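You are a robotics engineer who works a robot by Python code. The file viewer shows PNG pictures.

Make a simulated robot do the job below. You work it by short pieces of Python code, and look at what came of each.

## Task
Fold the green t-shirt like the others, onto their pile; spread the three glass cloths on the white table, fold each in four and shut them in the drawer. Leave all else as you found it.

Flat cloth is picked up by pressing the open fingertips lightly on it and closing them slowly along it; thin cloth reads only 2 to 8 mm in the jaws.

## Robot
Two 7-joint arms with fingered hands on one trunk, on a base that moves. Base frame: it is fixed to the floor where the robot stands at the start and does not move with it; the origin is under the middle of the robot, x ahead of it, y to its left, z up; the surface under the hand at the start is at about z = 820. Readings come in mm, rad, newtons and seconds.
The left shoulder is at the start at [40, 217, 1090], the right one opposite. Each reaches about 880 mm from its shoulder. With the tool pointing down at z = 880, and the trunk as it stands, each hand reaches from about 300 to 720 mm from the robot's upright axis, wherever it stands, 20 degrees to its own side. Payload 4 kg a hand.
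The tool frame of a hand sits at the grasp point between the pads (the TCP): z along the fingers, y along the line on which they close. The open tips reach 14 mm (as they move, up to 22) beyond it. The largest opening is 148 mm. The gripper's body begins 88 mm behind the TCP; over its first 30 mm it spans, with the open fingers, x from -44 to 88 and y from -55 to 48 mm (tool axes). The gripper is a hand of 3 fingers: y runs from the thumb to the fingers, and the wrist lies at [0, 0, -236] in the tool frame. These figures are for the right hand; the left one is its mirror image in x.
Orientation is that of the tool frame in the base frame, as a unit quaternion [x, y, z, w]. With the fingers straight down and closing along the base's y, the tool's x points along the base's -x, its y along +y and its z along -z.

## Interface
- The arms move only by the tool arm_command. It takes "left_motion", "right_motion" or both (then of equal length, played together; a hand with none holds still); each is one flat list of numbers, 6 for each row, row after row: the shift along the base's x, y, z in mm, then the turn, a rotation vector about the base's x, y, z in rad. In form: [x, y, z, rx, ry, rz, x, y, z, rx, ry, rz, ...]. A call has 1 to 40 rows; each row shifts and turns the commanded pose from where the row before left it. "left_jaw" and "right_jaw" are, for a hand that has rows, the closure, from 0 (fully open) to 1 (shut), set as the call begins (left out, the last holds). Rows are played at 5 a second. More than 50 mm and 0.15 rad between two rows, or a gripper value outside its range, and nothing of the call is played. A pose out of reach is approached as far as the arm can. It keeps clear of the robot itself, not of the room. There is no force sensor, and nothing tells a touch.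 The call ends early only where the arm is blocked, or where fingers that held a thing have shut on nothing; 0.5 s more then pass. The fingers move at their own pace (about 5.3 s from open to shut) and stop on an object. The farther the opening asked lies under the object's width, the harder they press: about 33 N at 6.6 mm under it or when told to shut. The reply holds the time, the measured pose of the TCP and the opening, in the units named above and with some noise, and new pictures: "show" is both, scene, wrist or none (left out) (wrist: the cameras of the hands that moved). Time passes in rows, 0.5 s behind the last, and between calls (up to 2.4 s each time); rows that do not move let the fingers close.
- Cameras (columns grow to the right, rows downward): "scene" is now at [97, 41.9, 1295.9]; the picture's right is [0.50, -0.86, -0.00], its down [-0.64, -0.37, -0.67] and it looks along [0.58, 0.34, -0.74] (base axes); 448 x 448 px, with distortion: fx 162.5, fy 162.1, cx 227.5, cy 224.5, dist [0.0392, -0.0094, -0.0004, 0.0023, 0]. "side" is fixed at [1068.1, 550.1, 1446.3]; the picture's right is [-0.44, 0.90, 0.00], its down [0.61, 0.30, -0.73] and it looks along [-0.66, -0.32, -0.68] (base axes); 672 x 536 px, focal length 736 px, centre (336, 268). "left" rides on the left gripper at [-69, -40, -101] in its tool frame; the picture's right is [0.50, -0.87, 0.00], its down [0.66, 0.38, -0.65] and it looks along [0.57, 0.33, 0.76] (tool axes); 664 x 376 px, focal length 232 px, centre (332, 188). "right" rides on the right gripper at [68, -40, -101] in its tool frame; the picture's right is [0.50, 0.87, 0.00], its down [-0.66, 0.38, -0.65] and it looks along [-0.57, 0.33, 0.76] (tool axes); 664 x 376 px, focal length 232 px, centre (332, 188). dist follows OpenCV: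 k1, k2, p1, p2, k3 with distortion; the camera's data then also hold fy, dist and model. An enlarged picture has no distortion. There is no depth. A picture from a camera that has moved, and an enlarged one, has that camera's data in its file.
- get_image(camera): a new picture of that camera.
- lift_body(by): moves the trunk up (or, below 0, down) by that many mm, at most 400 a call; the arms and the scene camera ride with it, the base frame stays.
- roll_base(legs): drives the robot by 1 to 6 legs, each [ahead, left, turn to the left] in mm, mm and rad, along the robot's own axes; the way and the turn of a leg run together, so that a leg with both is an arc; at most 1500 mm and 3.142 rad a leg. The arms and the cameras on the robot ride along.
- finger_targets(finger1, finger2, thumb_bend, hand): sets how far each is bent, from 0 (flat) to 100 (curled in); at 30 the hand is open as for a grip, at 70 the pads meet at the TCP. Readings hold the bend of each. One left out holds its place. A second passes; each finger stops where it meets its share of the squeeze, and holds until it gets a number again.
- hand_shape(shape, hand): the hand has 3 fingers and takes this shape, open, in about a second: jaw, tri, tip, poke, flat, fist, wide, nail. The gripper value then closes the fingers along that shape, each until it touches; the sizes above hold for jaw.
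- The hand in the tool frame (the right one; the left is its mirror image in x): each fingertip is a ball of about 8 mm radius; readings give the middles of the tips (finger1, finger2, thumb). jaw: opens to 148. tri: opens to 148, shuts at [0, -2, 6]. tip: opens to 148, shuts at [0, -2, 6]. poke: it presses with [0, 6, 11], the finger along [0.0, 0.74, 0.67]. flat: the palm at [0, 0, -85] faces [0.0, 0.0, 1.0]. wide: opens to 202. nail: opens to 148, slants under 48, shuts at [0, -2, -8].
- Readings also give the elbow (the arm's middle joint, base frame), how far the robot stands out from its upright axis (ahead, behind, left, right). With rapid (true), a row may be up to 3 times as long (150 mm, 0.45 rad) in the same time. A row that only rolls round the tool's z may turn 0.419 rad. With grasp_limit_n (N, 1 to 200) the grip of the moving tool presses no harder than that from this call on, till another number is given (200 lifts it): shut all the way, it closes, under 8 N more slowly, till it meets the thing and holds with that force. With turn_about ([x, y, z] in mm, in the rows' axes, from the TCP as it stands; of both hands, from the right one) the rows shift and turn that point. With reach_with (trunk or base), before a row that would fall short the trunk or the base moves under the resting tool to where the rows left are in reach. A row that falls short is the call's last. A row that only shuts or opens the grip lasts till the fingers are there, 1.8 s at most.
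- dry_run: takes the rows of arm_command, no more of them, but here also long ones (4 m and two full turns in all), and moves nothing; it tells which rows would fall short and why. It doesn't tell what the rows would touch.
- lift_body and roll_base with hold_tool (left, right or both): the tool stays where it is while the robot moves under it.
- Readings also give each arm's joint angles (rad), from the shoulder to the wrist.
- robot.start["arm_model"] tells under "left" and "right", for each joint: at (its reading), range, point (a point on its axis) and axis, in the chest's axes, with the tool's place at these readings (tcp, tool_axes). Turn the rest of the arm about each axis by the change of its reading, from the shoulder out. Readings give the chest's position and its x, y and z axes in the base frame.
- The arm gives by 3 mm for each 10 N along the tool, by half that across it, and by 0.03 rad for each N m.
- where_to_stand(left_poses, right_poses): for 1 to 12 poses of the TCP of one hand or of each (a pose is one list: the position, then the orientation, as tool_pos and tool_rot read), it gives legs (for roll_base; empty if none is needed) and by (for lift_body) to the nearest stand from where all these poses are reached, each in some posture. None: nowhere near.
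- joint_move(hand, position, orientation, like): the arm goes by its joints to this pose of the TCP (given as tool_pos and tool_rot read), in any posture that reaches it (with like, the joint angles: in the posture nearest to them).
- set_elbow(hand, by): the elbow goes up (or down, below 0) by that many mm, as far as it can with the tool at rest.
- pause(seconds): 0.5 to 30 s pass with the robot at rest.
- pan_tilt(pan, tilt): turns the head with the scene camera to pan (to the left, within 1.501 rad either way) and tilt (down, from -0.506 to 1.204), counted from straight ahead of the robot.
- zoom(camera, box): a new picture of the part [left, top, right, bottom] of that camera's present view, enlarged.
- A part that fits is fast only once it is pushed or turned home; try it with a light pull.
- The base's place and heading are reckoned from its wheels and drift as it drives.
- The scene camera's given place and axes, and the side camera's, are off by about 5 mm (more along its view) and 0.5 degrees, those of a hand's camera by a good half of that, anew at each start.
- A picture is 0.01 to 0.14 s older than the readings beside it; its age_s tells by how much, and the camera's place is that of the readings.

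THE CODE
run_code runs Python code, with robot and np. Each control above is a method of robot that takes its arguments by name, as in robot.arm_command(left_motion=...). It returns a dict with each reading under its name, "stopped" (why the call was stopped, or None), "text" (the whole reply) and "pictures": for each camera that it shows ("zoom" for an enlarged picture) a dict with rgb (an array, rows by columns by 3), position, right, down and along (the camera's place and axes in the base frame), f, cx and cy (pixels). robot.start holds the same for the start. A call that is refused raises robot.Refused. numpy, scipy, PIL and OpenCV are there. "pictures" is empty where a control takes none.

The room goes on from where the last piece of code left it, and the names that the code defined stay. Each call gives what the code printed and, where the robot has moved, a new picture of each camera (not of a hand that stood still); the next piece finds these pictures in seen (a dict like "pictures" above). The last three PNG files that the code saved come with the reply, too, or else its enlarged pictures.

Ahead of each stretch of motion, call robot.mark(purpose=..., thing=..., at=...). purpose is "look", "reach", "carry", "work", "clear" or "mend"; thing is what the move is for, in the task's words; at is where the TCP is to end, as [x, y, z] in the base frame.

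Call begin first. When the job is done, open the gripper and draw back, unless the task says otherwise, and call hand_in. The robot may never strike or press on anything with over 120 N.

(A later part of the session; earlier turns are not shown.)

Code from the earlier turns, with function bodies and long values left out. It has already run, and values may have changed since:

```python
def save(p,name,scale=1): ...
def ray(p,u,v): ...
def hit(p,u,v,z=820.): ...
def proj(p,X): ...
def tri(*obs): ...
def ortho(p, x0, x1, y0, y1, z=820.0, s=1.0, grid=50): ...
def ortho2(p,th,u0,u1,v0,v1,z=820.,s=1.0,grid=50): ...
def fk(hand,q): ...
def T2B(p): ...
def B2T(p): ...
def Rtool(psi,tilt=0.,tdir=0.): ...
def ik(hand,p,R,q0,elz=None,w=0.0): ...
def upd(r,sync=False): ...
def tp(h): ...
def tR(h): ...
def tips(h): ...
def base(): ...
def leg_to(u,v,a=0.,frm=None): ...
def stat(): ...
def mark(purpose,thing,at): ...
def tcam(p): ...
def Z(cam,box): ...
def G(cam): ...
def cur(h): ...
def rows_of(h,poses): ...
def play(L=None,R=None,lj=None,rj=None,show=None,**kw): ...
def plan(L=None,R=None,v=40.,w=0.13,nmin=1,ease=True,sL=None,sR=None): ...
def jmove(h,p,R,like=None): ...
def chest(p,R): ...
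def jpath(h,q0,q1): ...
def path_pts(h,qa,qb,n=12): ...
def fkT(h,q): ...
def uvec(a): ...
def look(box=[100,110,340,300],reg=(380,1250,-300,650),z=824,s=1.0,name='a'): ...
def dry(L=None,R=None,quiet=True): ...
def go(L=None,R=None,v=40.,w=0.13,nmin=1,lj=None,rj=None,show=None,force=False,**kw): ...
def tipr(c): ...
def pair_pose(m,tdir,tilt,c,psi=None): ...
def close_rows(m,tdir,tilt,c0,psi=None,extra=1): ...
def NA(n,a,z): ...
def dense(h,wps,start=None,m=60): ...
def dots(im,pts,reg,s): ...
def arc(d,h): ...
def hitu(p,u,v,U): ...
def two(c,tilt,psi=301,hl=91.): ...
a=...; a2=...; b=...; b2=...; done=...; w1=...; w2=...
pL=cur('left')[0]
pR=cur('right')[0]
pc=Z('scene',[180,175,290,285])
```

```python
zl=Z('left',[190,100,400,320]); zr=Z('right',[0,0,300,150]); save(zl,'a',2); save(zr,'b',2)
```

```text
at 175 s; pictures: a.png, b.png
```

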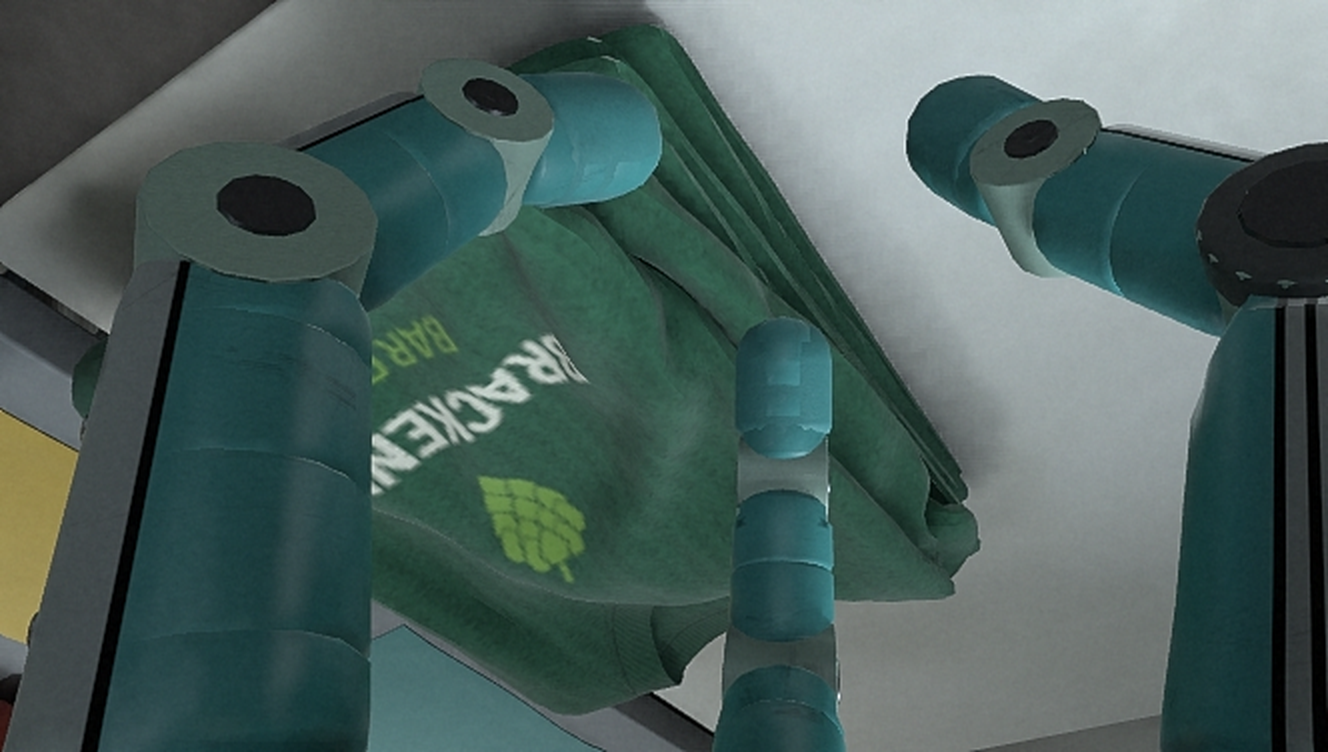

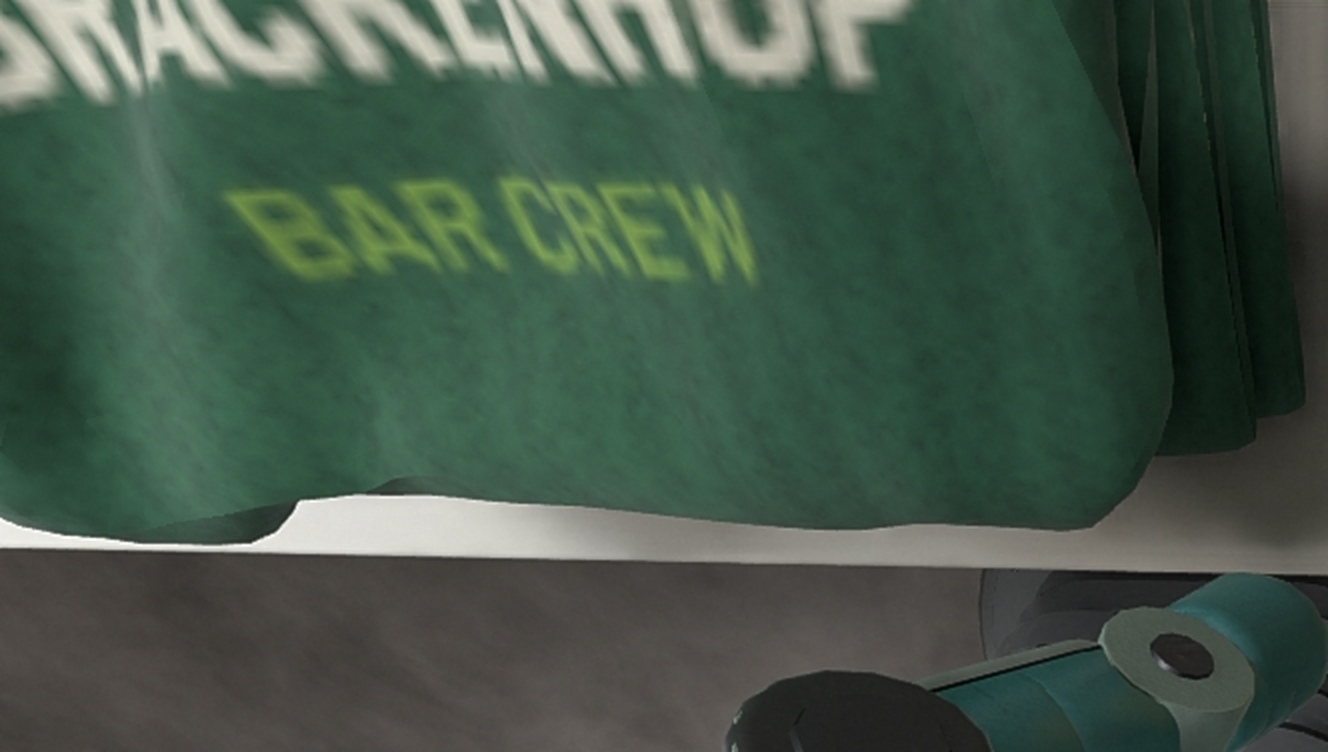

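```python
h=lambda *a:[x/2 for x in a]
print('hop tip',tri((pc,*h(441,417)),(zl,*h(480,478))))
print('stem',tri((pc,*h(443,316)),(zl,*h(570,581))))
print('B',tri((pc,*h(356,501)),(zl,*h(456,350))),tri((pc,*h(356,501)),(zr,*h(226,192))))
print('P',tri((pc,*h(571,481)),(zr,*h(855,90))))
print('collar R',tri((pc,*h(516,181)),(zl,*h(680,683))))
print('shoulder L',tri((pc,*h(216,205)),(zl,*h(954,594))))
```

```text
hop tip (array([ 578.17, -422.04,  911.38]), [0.7, 0.7])
stem (array([ 642.18, -424.57,  925.17]), [0.6, 0.6])
B (array([ 520.09, -376.22,  911.6 ]), [0.2, 0.2]) (array([ 525.51, -377.17,  901.2 ]), [2.1, 2.1])
P (array([ 540.68, -493.01,  898.48]), [2.4, 2.4])
collar R (array([ 795.92, -477.97,  898.85]), [2.1, 2.1])
shoulder L (array([ 749.61, -284.68,  917.46]), [1.5, 1.5])
at 175 s; pictures: none, as the robot has not moved
```

```python
mark('work','green t-shirt (pat it flat)',[648,-390,905])
upd(robot.roll_base(legs=[leg_to(100,-390,0)]),True); stat()
p1=np.array([645,-395,903.]); p2=np.array([715,-325,903.])
Rp=Rtool(250); RR=Rtool(200)
a,b=plan(L=[(p1+[0,30,85],Rp),(p1+[0,0,40],Rp)],R=[([520,-580,1010],RR)],v=35)
a+=[(p1+[0,0,z],Rp) for z in (25,12,4,0,0)]
if dry(a,b):
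    play(a,b,lj=0.5); stat()
    a,_=plan(L=[p1+[10,10,45],p2+[-10,-10,50],p2+[0,0,25]],v=35); a+=[(p2+[0,0,z],Rp) for z in (12,4,0,0)]
    if dry(a):
        play(a); stat()
        mark('clear','green t-shirt',[560,-180,1010])
        go(L=[p2+[0,0,55],([560,-180,1010],Rtool(250))],v=40)
pc=Z('scene',[170,190,290,310]); save(pc,'a',2); zl=G('left'); save(zl,'b',2)
```

```text
t 177.4 stopped None base [  96.59 -392.26   -0.  ] chest 1258.6
left tcp [ 578.13 -216.25 1010.5 ] cmd [ 578.13 -216.25 1010.5 ] open 44.9 bend [58.0, 58.0, 58.0] q [1.663, 0.675, -1.738, 1.868, 2.14, -1.735, 0.147]
right tcp [ 578.18 -600.03 1011.2 ] cmd [ 578.18 -600.03 1011.2 ] open 44.5 bend [58.0, 58.0, 58.0] q [1.618, 0.749, -1.67, 1.873, -2.124, 1.799, -0.496]
t 181.2 stopped None base [  96.49 -392.24   -0.  ] chest 1258.6
left tcp [ 646.02 -396.05  904.  ] cmd [ 645. -395.  903.] open 74.1 bend [50.0, 50.0, 50.0] q [1.4, 0.129, -1.676, 1.246, 1.946, -1.674, -0.271]
right tcp [ 520.81 -580.02 1010.3 ] cmd [ 520. -580. 1010.] open 44.5 bend [58.0, 58.0, 58.0] q [1.525, 0.768, -1.546, 2.105, -2.231, 1.922, 0.36]
t 183.4 stopped None base [  96.49 -392.24   -0.  ] chest 1258.6
left tcp [ 715.84 -326.04  903.9 ] cmd [ 715. -325.  903.] open 74.6 bend [50.0, 50.0, 50.0] q [1.377, 0.152, -1.585, 0.929, 1.962, -1.705, -0.609]
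right tcp [ 520.69 -580.1  1010.5 ] cmd [ 520. -580. 1010.] open 44.5 bend [58.0, 58.0, 58.0] q [1.525, 0.77, -1.546, 2.107, -2.231, 1.922, 0.361]
at 186 s; pictures: scene, right, left, side, a.png, b.png
```

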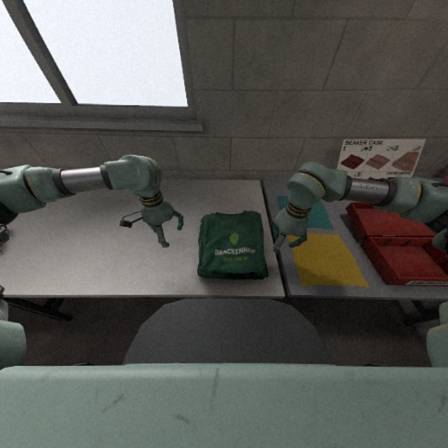

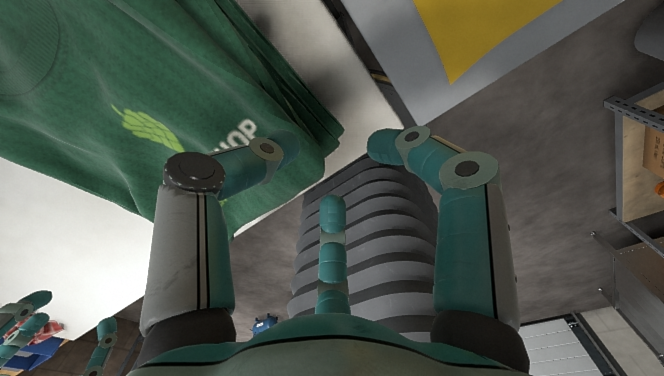

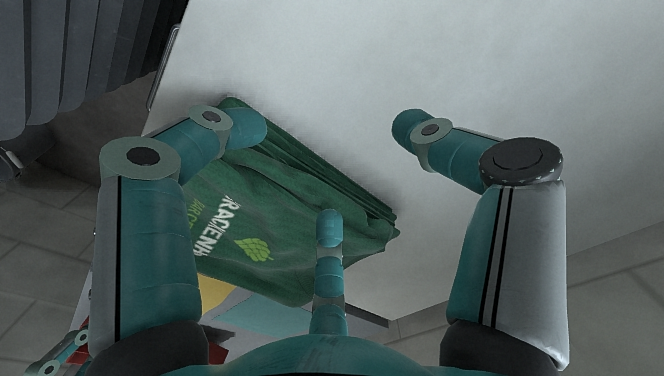

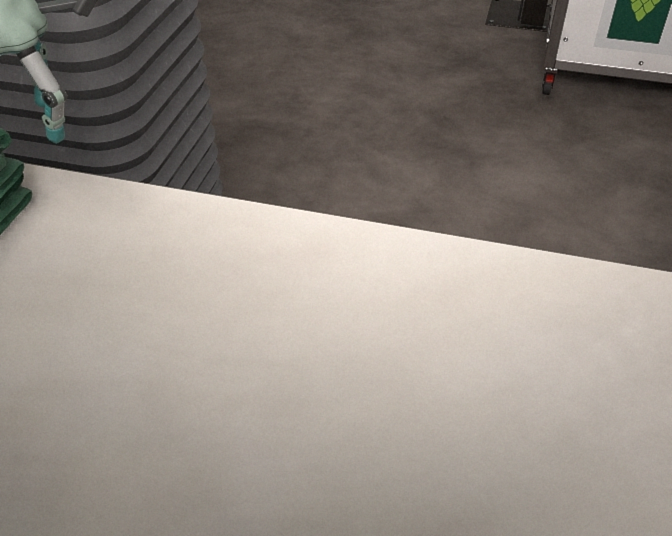

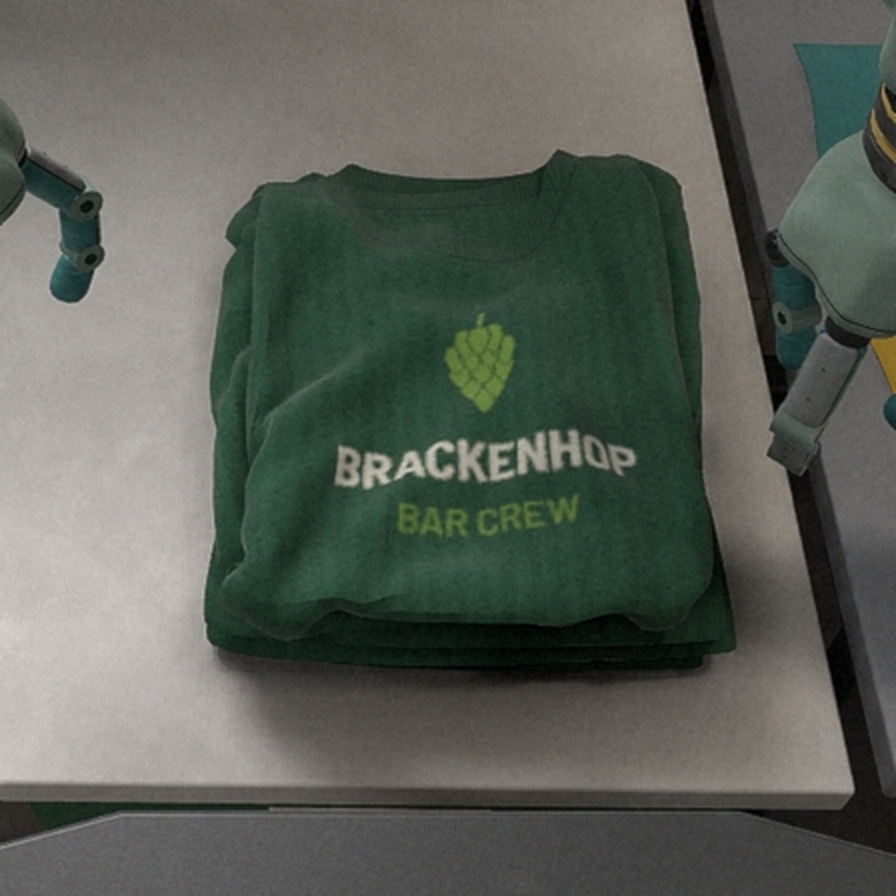

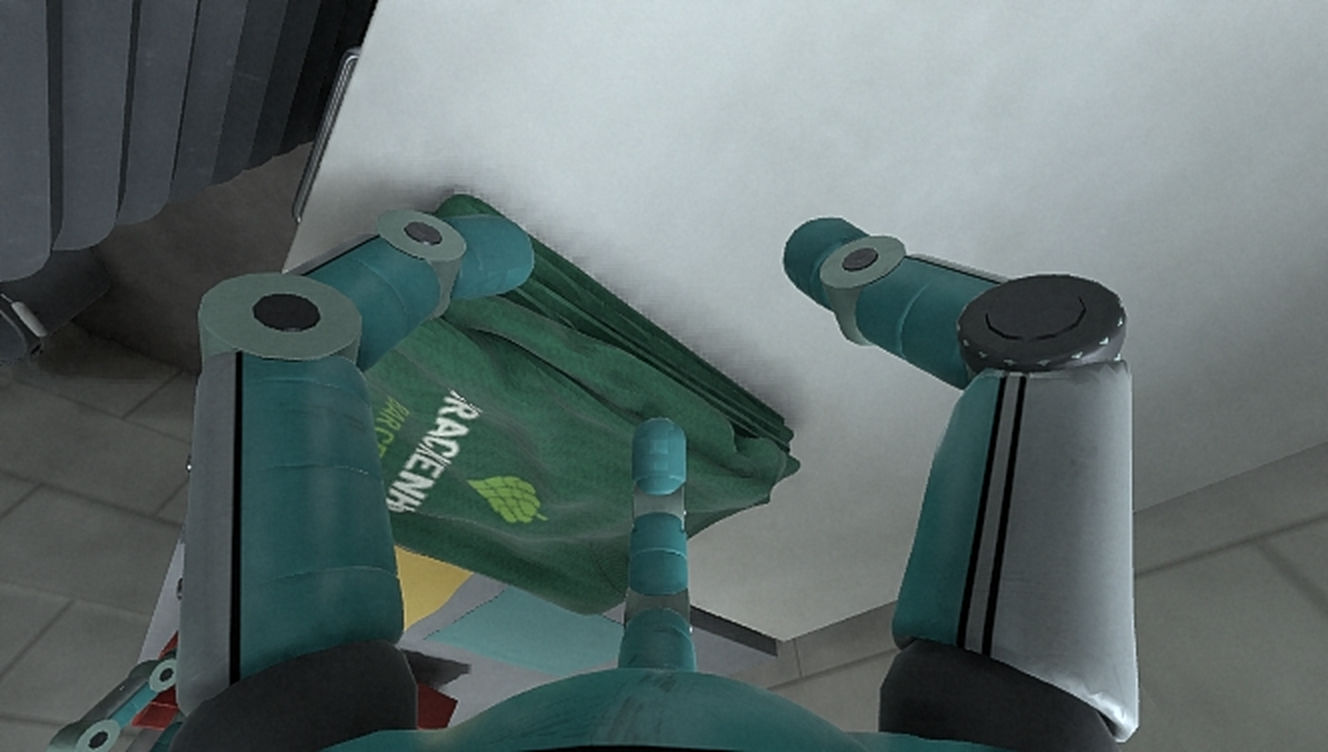

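```python
import pickle
mark('reach','red glass cloth',[560,700,1010])
upd(robot.roll_base(legs=[leg_to(100,600,0)]),True); stat()
```

```text
t 191.1 stopped None base [105.28 590.46  -0.01] chest 1258.9
left tcp [ 567.45  800.2  1009.7 ] cmd [ 567.45  800.2  1009.7 ] open 73.8 bend [50.0, 50.0, 50.0] q [1.609, 0.791, -1.665, 1.951, 2.135, -1.81, -0.19]
right tcp [ 527.29  401.31 1010.  ] cmd [ 527.29  401.31 1010.  ] open 44.5 bend [58.0, 58.0, 58.0] q [1.524, 0.77, -1.546, 2.103, -2.232, 1.92, 0.36]
at 191 s; pictures: scene, right, left, side
```

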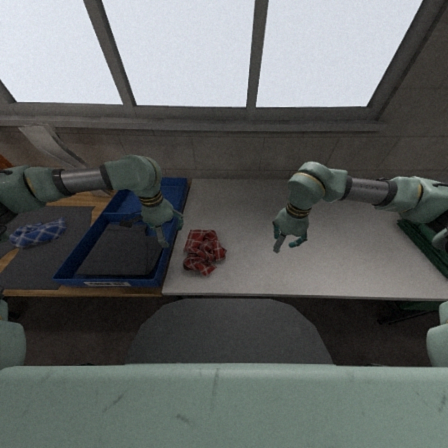

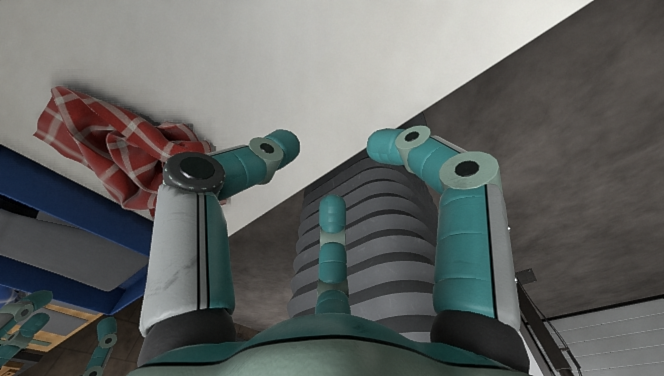

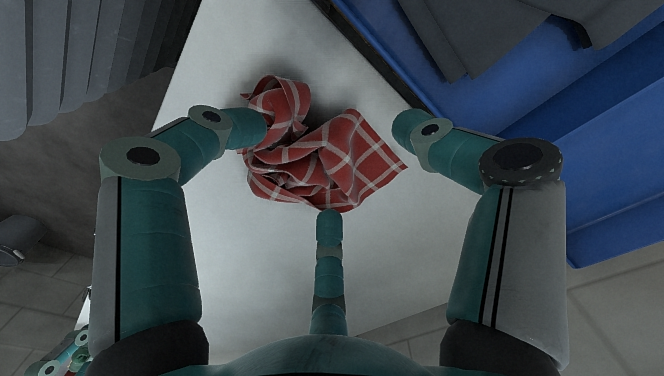

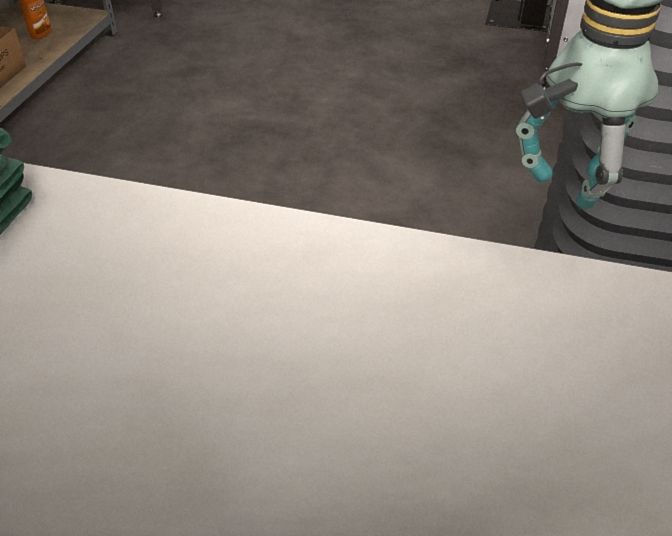

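```python
zc=Z('scene',[172,220,236,284]); zl=Z('left',[200,60,450,220]); zr=Z('right',[20,75,260,225])
save(zc,'a',2); save(zl,'b',2); save(zr,'c',2)
pc=G('scene'); print('table edge',hit(pc,163,292,821),hit(pc,380,297,821),hit(pc,191,178,821))
```

```text
table edge [429.89 835.03 821.  ] [413.74  27.2  821.  ] [1203.76  838.84  821.  ]
at 191 s; pictures: a.png, b.png, c.png
```

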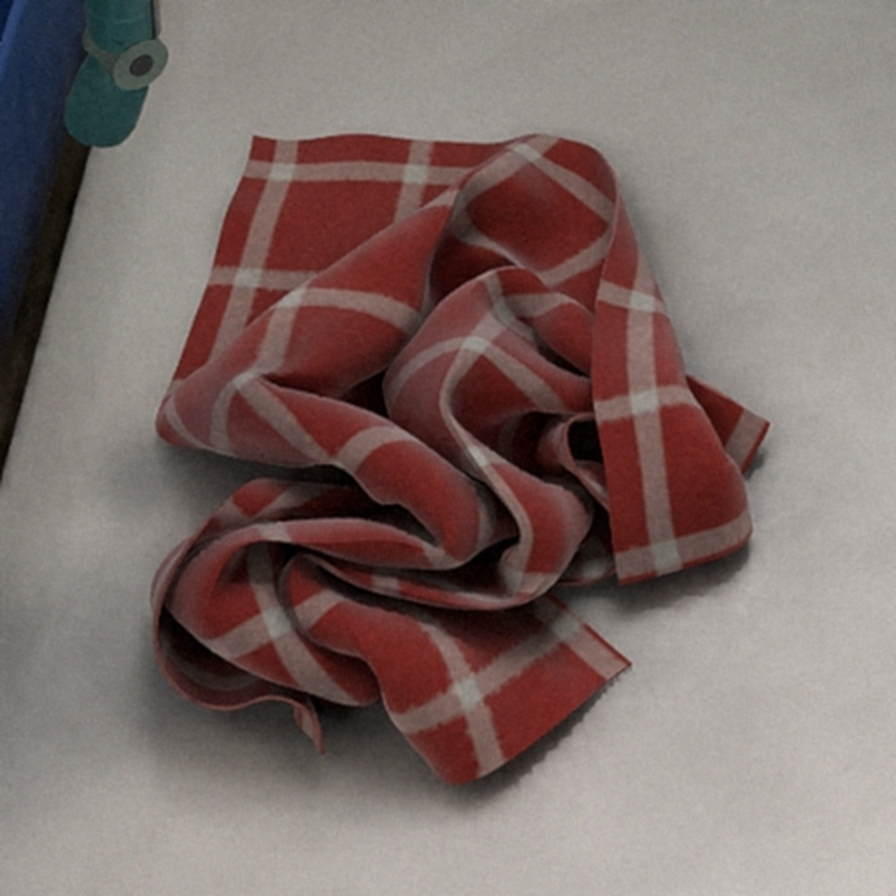

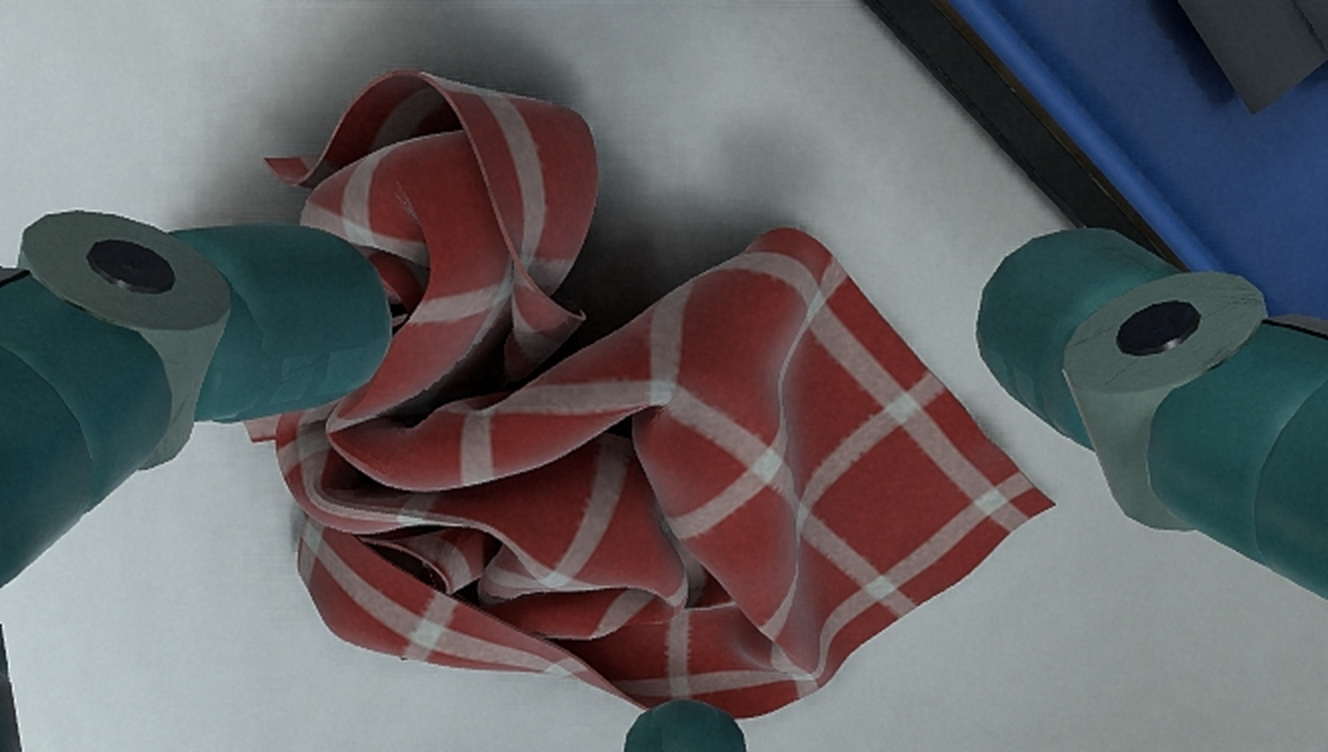

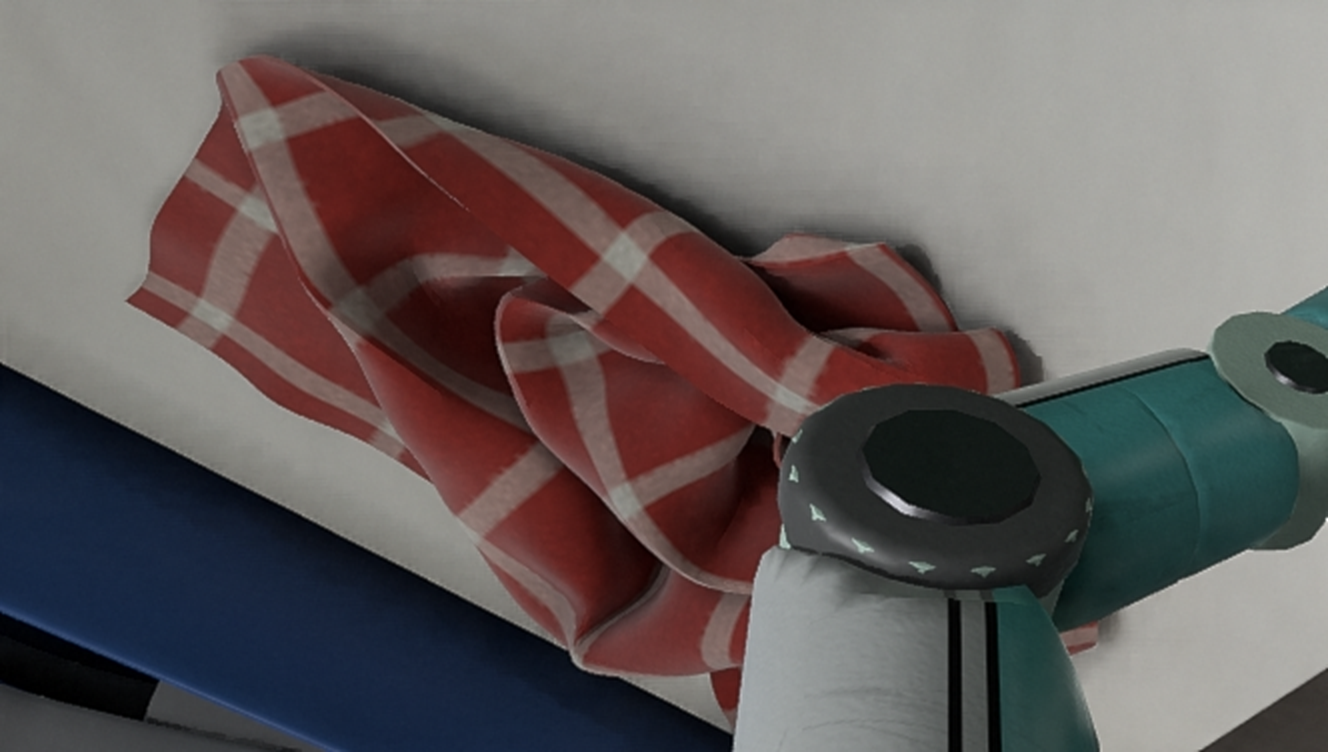

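```python
print('A',tri((zc,*h(253,136)),(zl,*h(1054,505))),tri((zc,*h(253,136)),(zr,*h(127,301))))
print('x11',tri((zc,*h(282,172)),(zl,*h(990,503))),'x12',tri((zc,*h(415,175)),(zl,*h(880,588))),'x21',tri((zc,*h(250,277)),(zl,*h(903,408))))
print('xB',tri((zc,*h(665,553)),(zl,*h(311,543))),'xB2',tri((zc,*h(645,402)),(zl,*h(428,635))),'xB3',tri((zc,*h(643,300)),(zl,*h(560,668))),tri((zc,*h(643,300)),(zr,*h(625,257))))
for z in (822,830,840): print(z,'B',hit(zc,*h(618,583),z),'C',hit(zc,*h(631,664),z),'D',hit(zc,*h(322,752),z),'E',hit(zc,*h(769,422),z))
print('D',tri((zc,*h(322,752)),(zl,*h(264,159))))
save(ortho(zc,440,800,560,860,z=830,s=2.6,grid=25),'a')
z2=Z('scene',[205,250,233,278]); save(z2,'b',2)
```

```text
A (array([737.08, 776.63, 823.31]), [0.7, 0.7]) (array([740.89, 778.4 , 814.18]), [2.1, 2.1])
x11 (array([720.62, 763.81, 823.11]), [0.8, 0.8]) x12 (array([719.25, 715.97, 823.07]), [1.0, 1.0]) x21 (array([675.11, 769.03, 820.96]), [0.1, 0.1])
xB (array([557.83, 621.26, 839.01]), [0.3, 0.3]) xB2 (array([600.28, 628.  , 857.78]), [0.3, 0.3]) xB3 (array([647.84, 630.99, 844.37]), [0.3, 0.3]) (array([650.  , 630.53, 838.52]), [2.0, 2.0])
822 B [556.55 636.63 822.  ] C [529.27 631.55 822.  ] D [501.61 721.99 822.  ] E [614.89 589.4  822.  ]
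830 B [552.25 636.03 830.  ] C [525.32 631.01 830.  ] D [498.   720.32 830.  ] E [609.87 589.38 830.  ]
840 B [546.89 635.27 840.  ] C [520.37 630.33 840.  ] D [493.49 718.23 840.  ] E [603.59 589.36 840.  ]
D (array([494.58, 719.7 , 835.57]), [1.0, 1.0])
at 191 s; pictures: a.png, b.png
```

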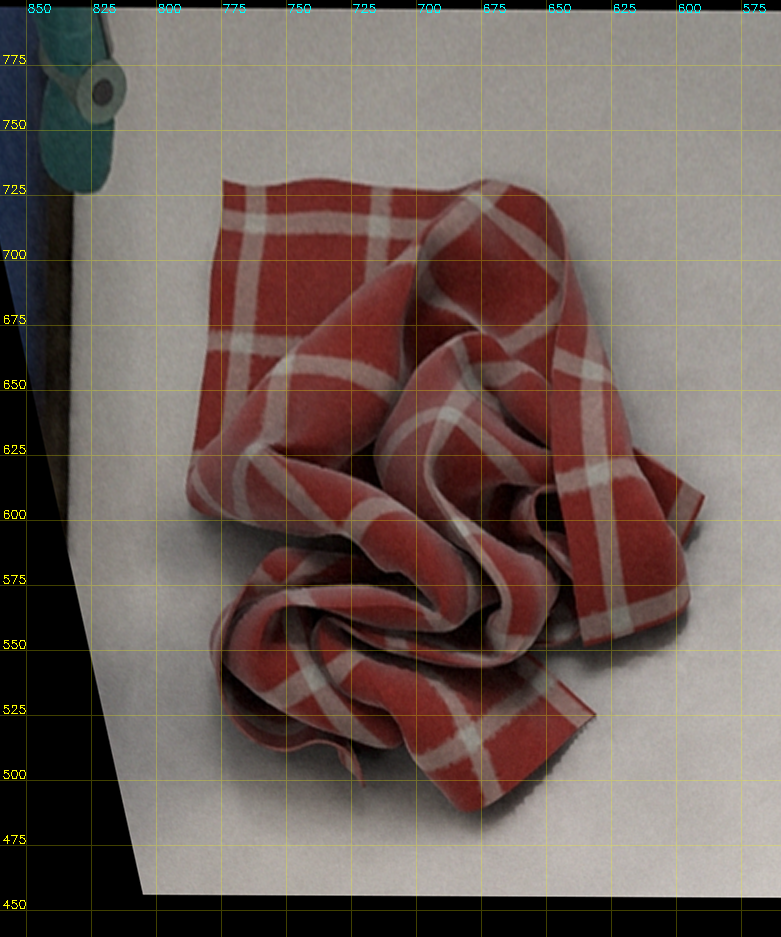

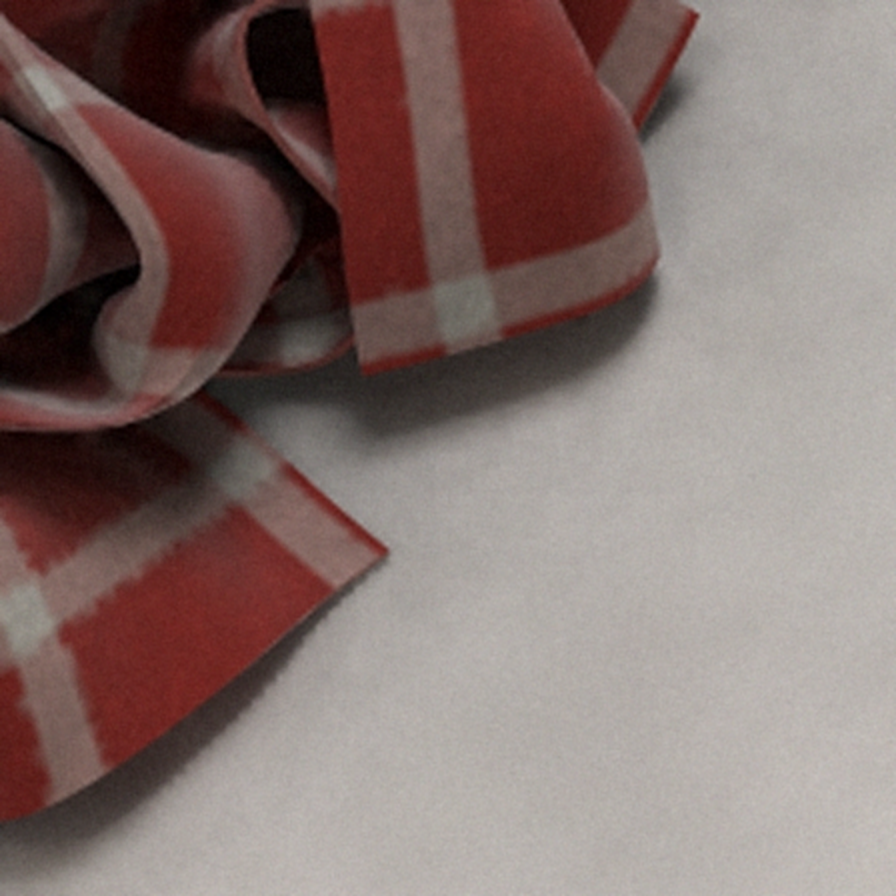

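```python
A=np.array([737,777,0.]); gL=A+36*uvec(223)+[0,0,833.5]; Rg=Rtool(343)
mark('reach','red glass cloth (corner)',gL)
go(L=[(gL+[-30,5,115],Rtool(320)),(gL+[0,0,45],Rg)],R=[([520,380,1060],Rtool(190))],v=38,lj=0.743,rj=0.65); stat()
pl=G('left'); reg=(640,790,680,830)
save(dots(ortho(pl,*reg,z=823,s=4,grid=25),tips('left'),reg,4),'a')
```

```text
t 194.4 stopped None base [105.28 590.46  -0.01] chest 1258.9
left tcp [711.11 752.87 878.2 ] cmd [710.67 752.45 878.5 ] open 37.9 bend [60.0, 60.0, 60.0] q [1.443, 0.37, -1.836, 1.105, 2.023, -1.47, 0.88]
right tcp [ 520.33  381.09 1060.6 ] cmd [ 520.  380. 1060.] open 51.7 bend [56.0, 56.0, 56.0] q [1.614, 0.831, -1.487, 2.131, -2.166, 2.023, 0.449]
at 194 s; pictures: scene, right, left, side, a.png
```

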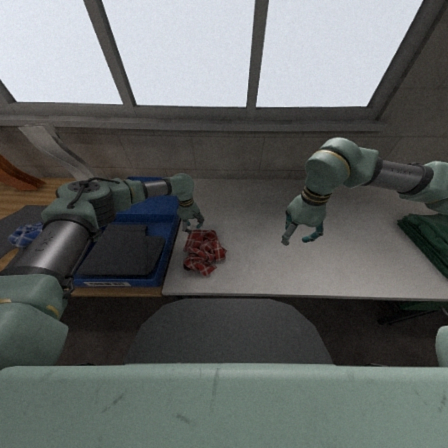

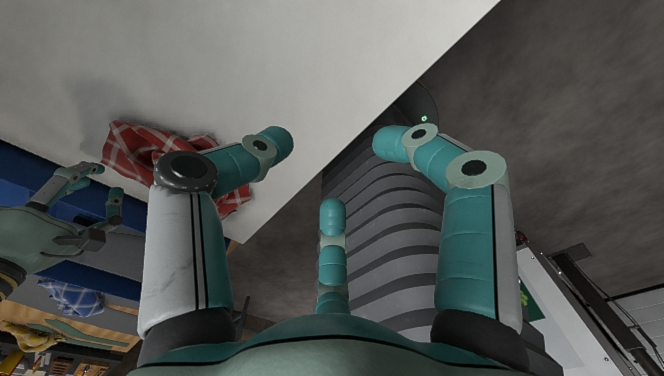

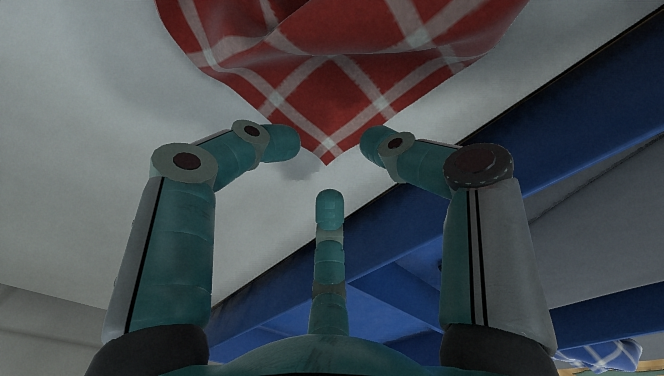

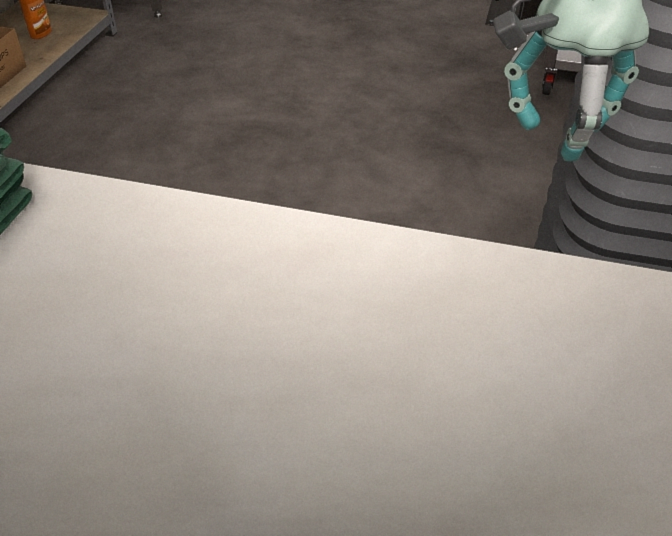

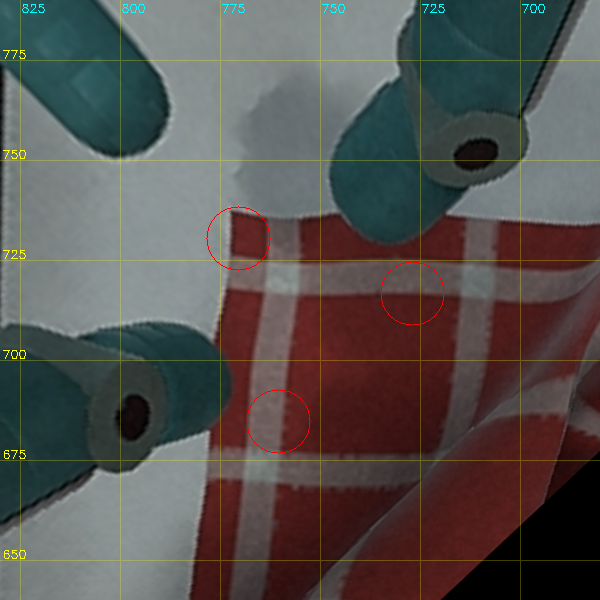

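```python
def pinch3(h,g,R,c0,inward,shift=None):
    """down onto g, then close while shifting inward; returns rows for descent and for closing"""
    g=np.array(g,float)
    if shift is None: shift=(tipr(c0)-8)/2
    d=plan(**{h[0].upper():[(g+[0,0,8],R)]},v=25)[0 if h=='left' else 1]+[(g+[0,0,3],R),(g,R)]
    n=int(np.ceil((1-c0)*26.5))
    c=[(g+uvec(inward)*shift*min(1,(i+1)/n),R) for i in range(n+1)]
    return d,c
gL=gL+[0,-4,0]
d,c=pinch3('left',gL,Rg,0.743,223)
assert dry(d+c); play(d); stat()
mark('work','red glass cloth (pinch)',c[-1][0]); play(c,None,lj=1); stat()
mark('work','red glass cloth (lift by its corner)',[640,640,1320])
go(L=[cur('left')[0]+[-3,-3,30],cur('left')[0]+[-20,-20,90]],v=25); stat()
save(Z('scene',[165,200,245,280]),'a',2)
```

```text
t 195.7 stopped None base [105.28 590.46  -0.01] chest 1259.0
left tcp [711.25 748.55 835.6 ] cmd [710.67 748.45 833.5 ] open 38.4 bend [60.0, 60.0, 60.0] q [1.358, 0.326, -1.826, 1.007, 1.963, -1.408, 0.822]
right tcp [ 519.87  380.88 1060.7 ] cmd [ 520.  380. 1060.] open 51.7 bend [56.0, 56.0, 56.0] q [1.613, 0.831, -1.487, 2.129, -2.166, 2.023, 0.449]
t 197.9 stopped None base [105.28 590.46  -0.01] chest 1258.9
left tcp [705.43 741.98 836.5 ] cmd [703.72 741.96 833.5 ] open 0.0 bend [70.0, 68.0, 70.0] q [1.363, 0.33, -1.831, 1.047, 1.953, -1.405, 0.859]
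right tcp [ 520.07  380.84 1060.4 ] cmd [ 520.  380. 1060.] open 51.7 bend [56.0, 56.0, 56.0] q [1.613, 0.831, -1.489, 2.129, -2.166, 2.023, 0.447]
t 199.5 stopped None base [105.28 590.46  -0.01] chest 1257.9
left tcp [683.37 722.28 922.8 ] cmd [683.72 721.96 923.5 ] open 0.0 bend [70.0, 68.0, 70.0] q [1.552, 0.389, -1.871, 1.318, 2.066, -1.508, 1.073]
right tcp [ 520.17  380.31 1060.8 ] cmd [ 520.  380. 1060.] open 51.7 bend [56.0, 56.0, 56.0] q [1.616, 0.833, -1.487, 2.131, -2.162, 2.025, 0.447]
at 199 s; pictures: scene, left, side, a.png
```

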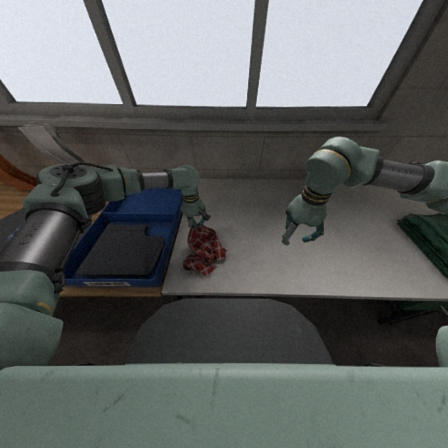

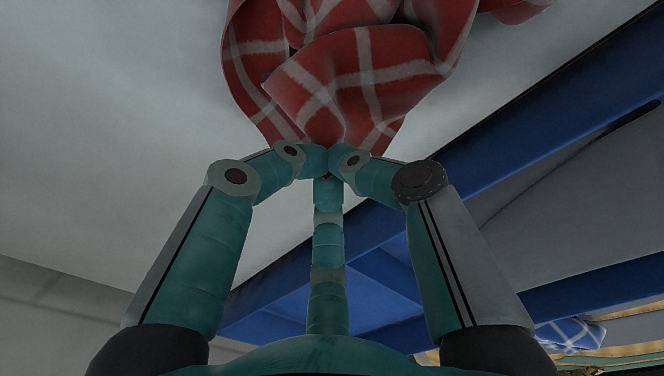

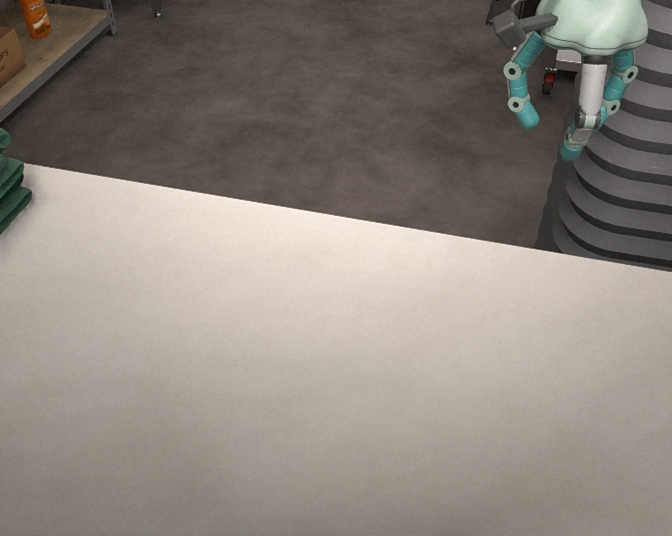

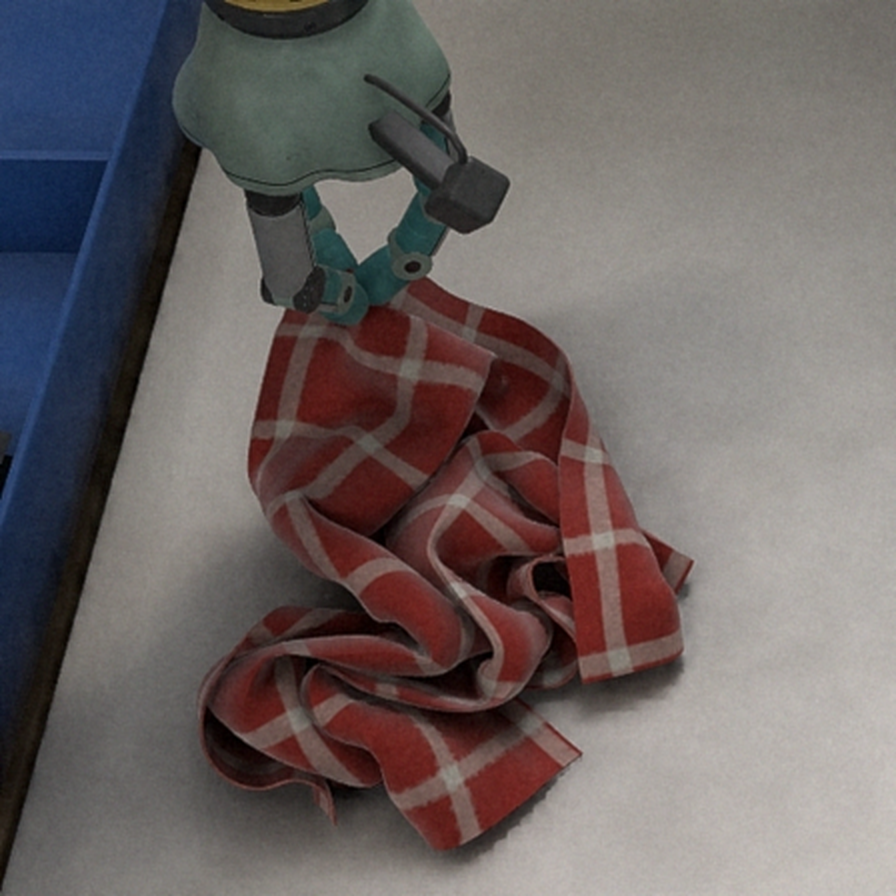

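```python
go(L=[([650,680,1100],Rtool(330,10,-20)),([620,610,1300],Rtool(310,35,-30))],v=38); stat()
zc=Z('scene',[150,100,300,280]); save(zc,'a',2)
```

```text
t 205.0 stopped None base [105.28 590.46  -0.01] chest 1257.9
left tcp [ 619.97  610.55 1299.7 ] cmd [ 620.  610. 1300.] open 0.0 bend [70.0, 67.0, 70.0] q [2.143, 0.473, -1.543, 1.84, 2.129, -1.578, 1.038]
right tcp [ 520.4   380.47 1060.7 ] cmd [ 520.  380. 1060.] open 51.7 bend [56.0, 56.0, 56.0] q [1.616, 0.831, -1.487, 2.128, -2.164, 2.025, 0.445]
at 205 s; pictures: scene, left, side, a.png
```

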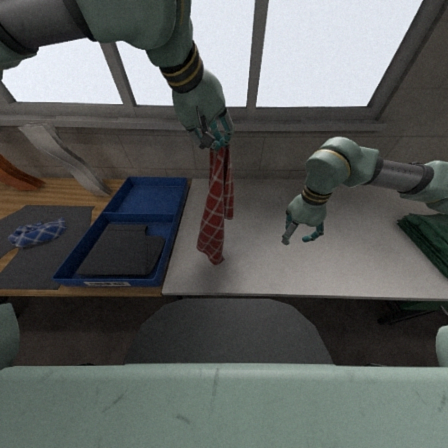

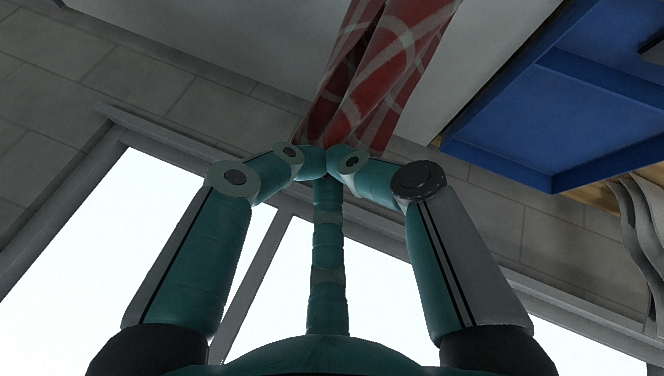

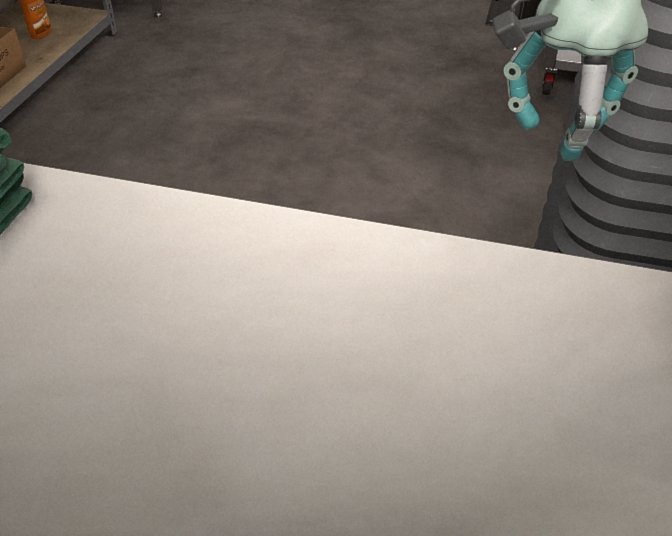

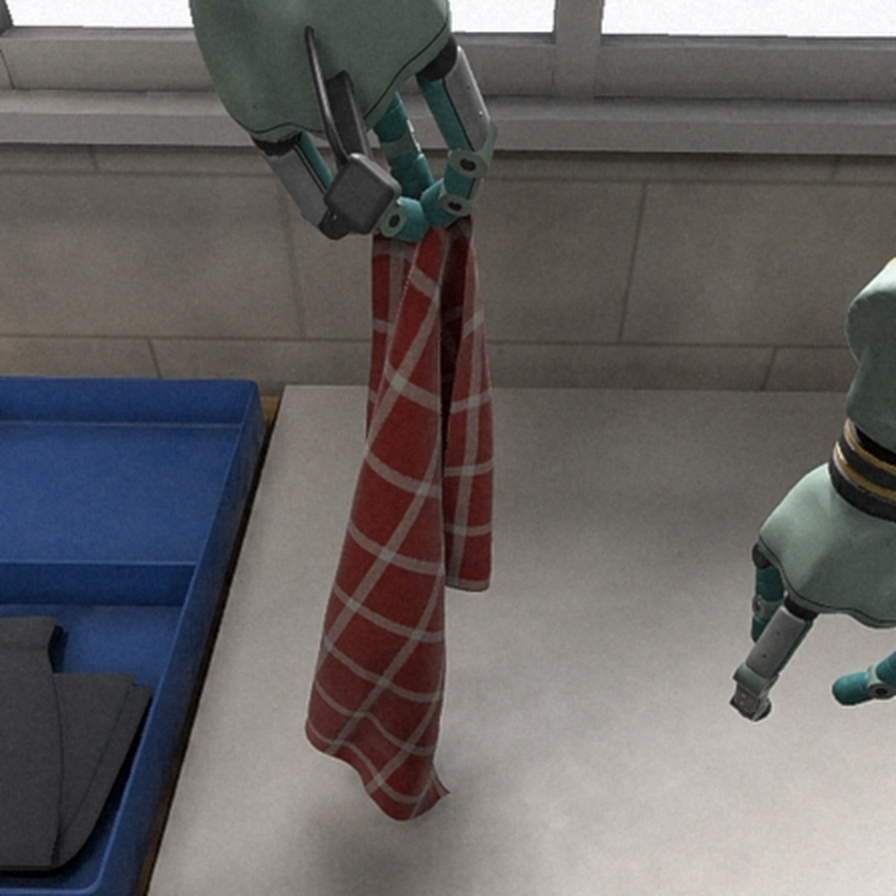

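```python
pr=G('right'); save(pr,'a',2)
zc=Z('scene',[205,190,250,235]); save(zc,'b',2)
```

```text
at 208 s; pictures: a.png, b.png
```

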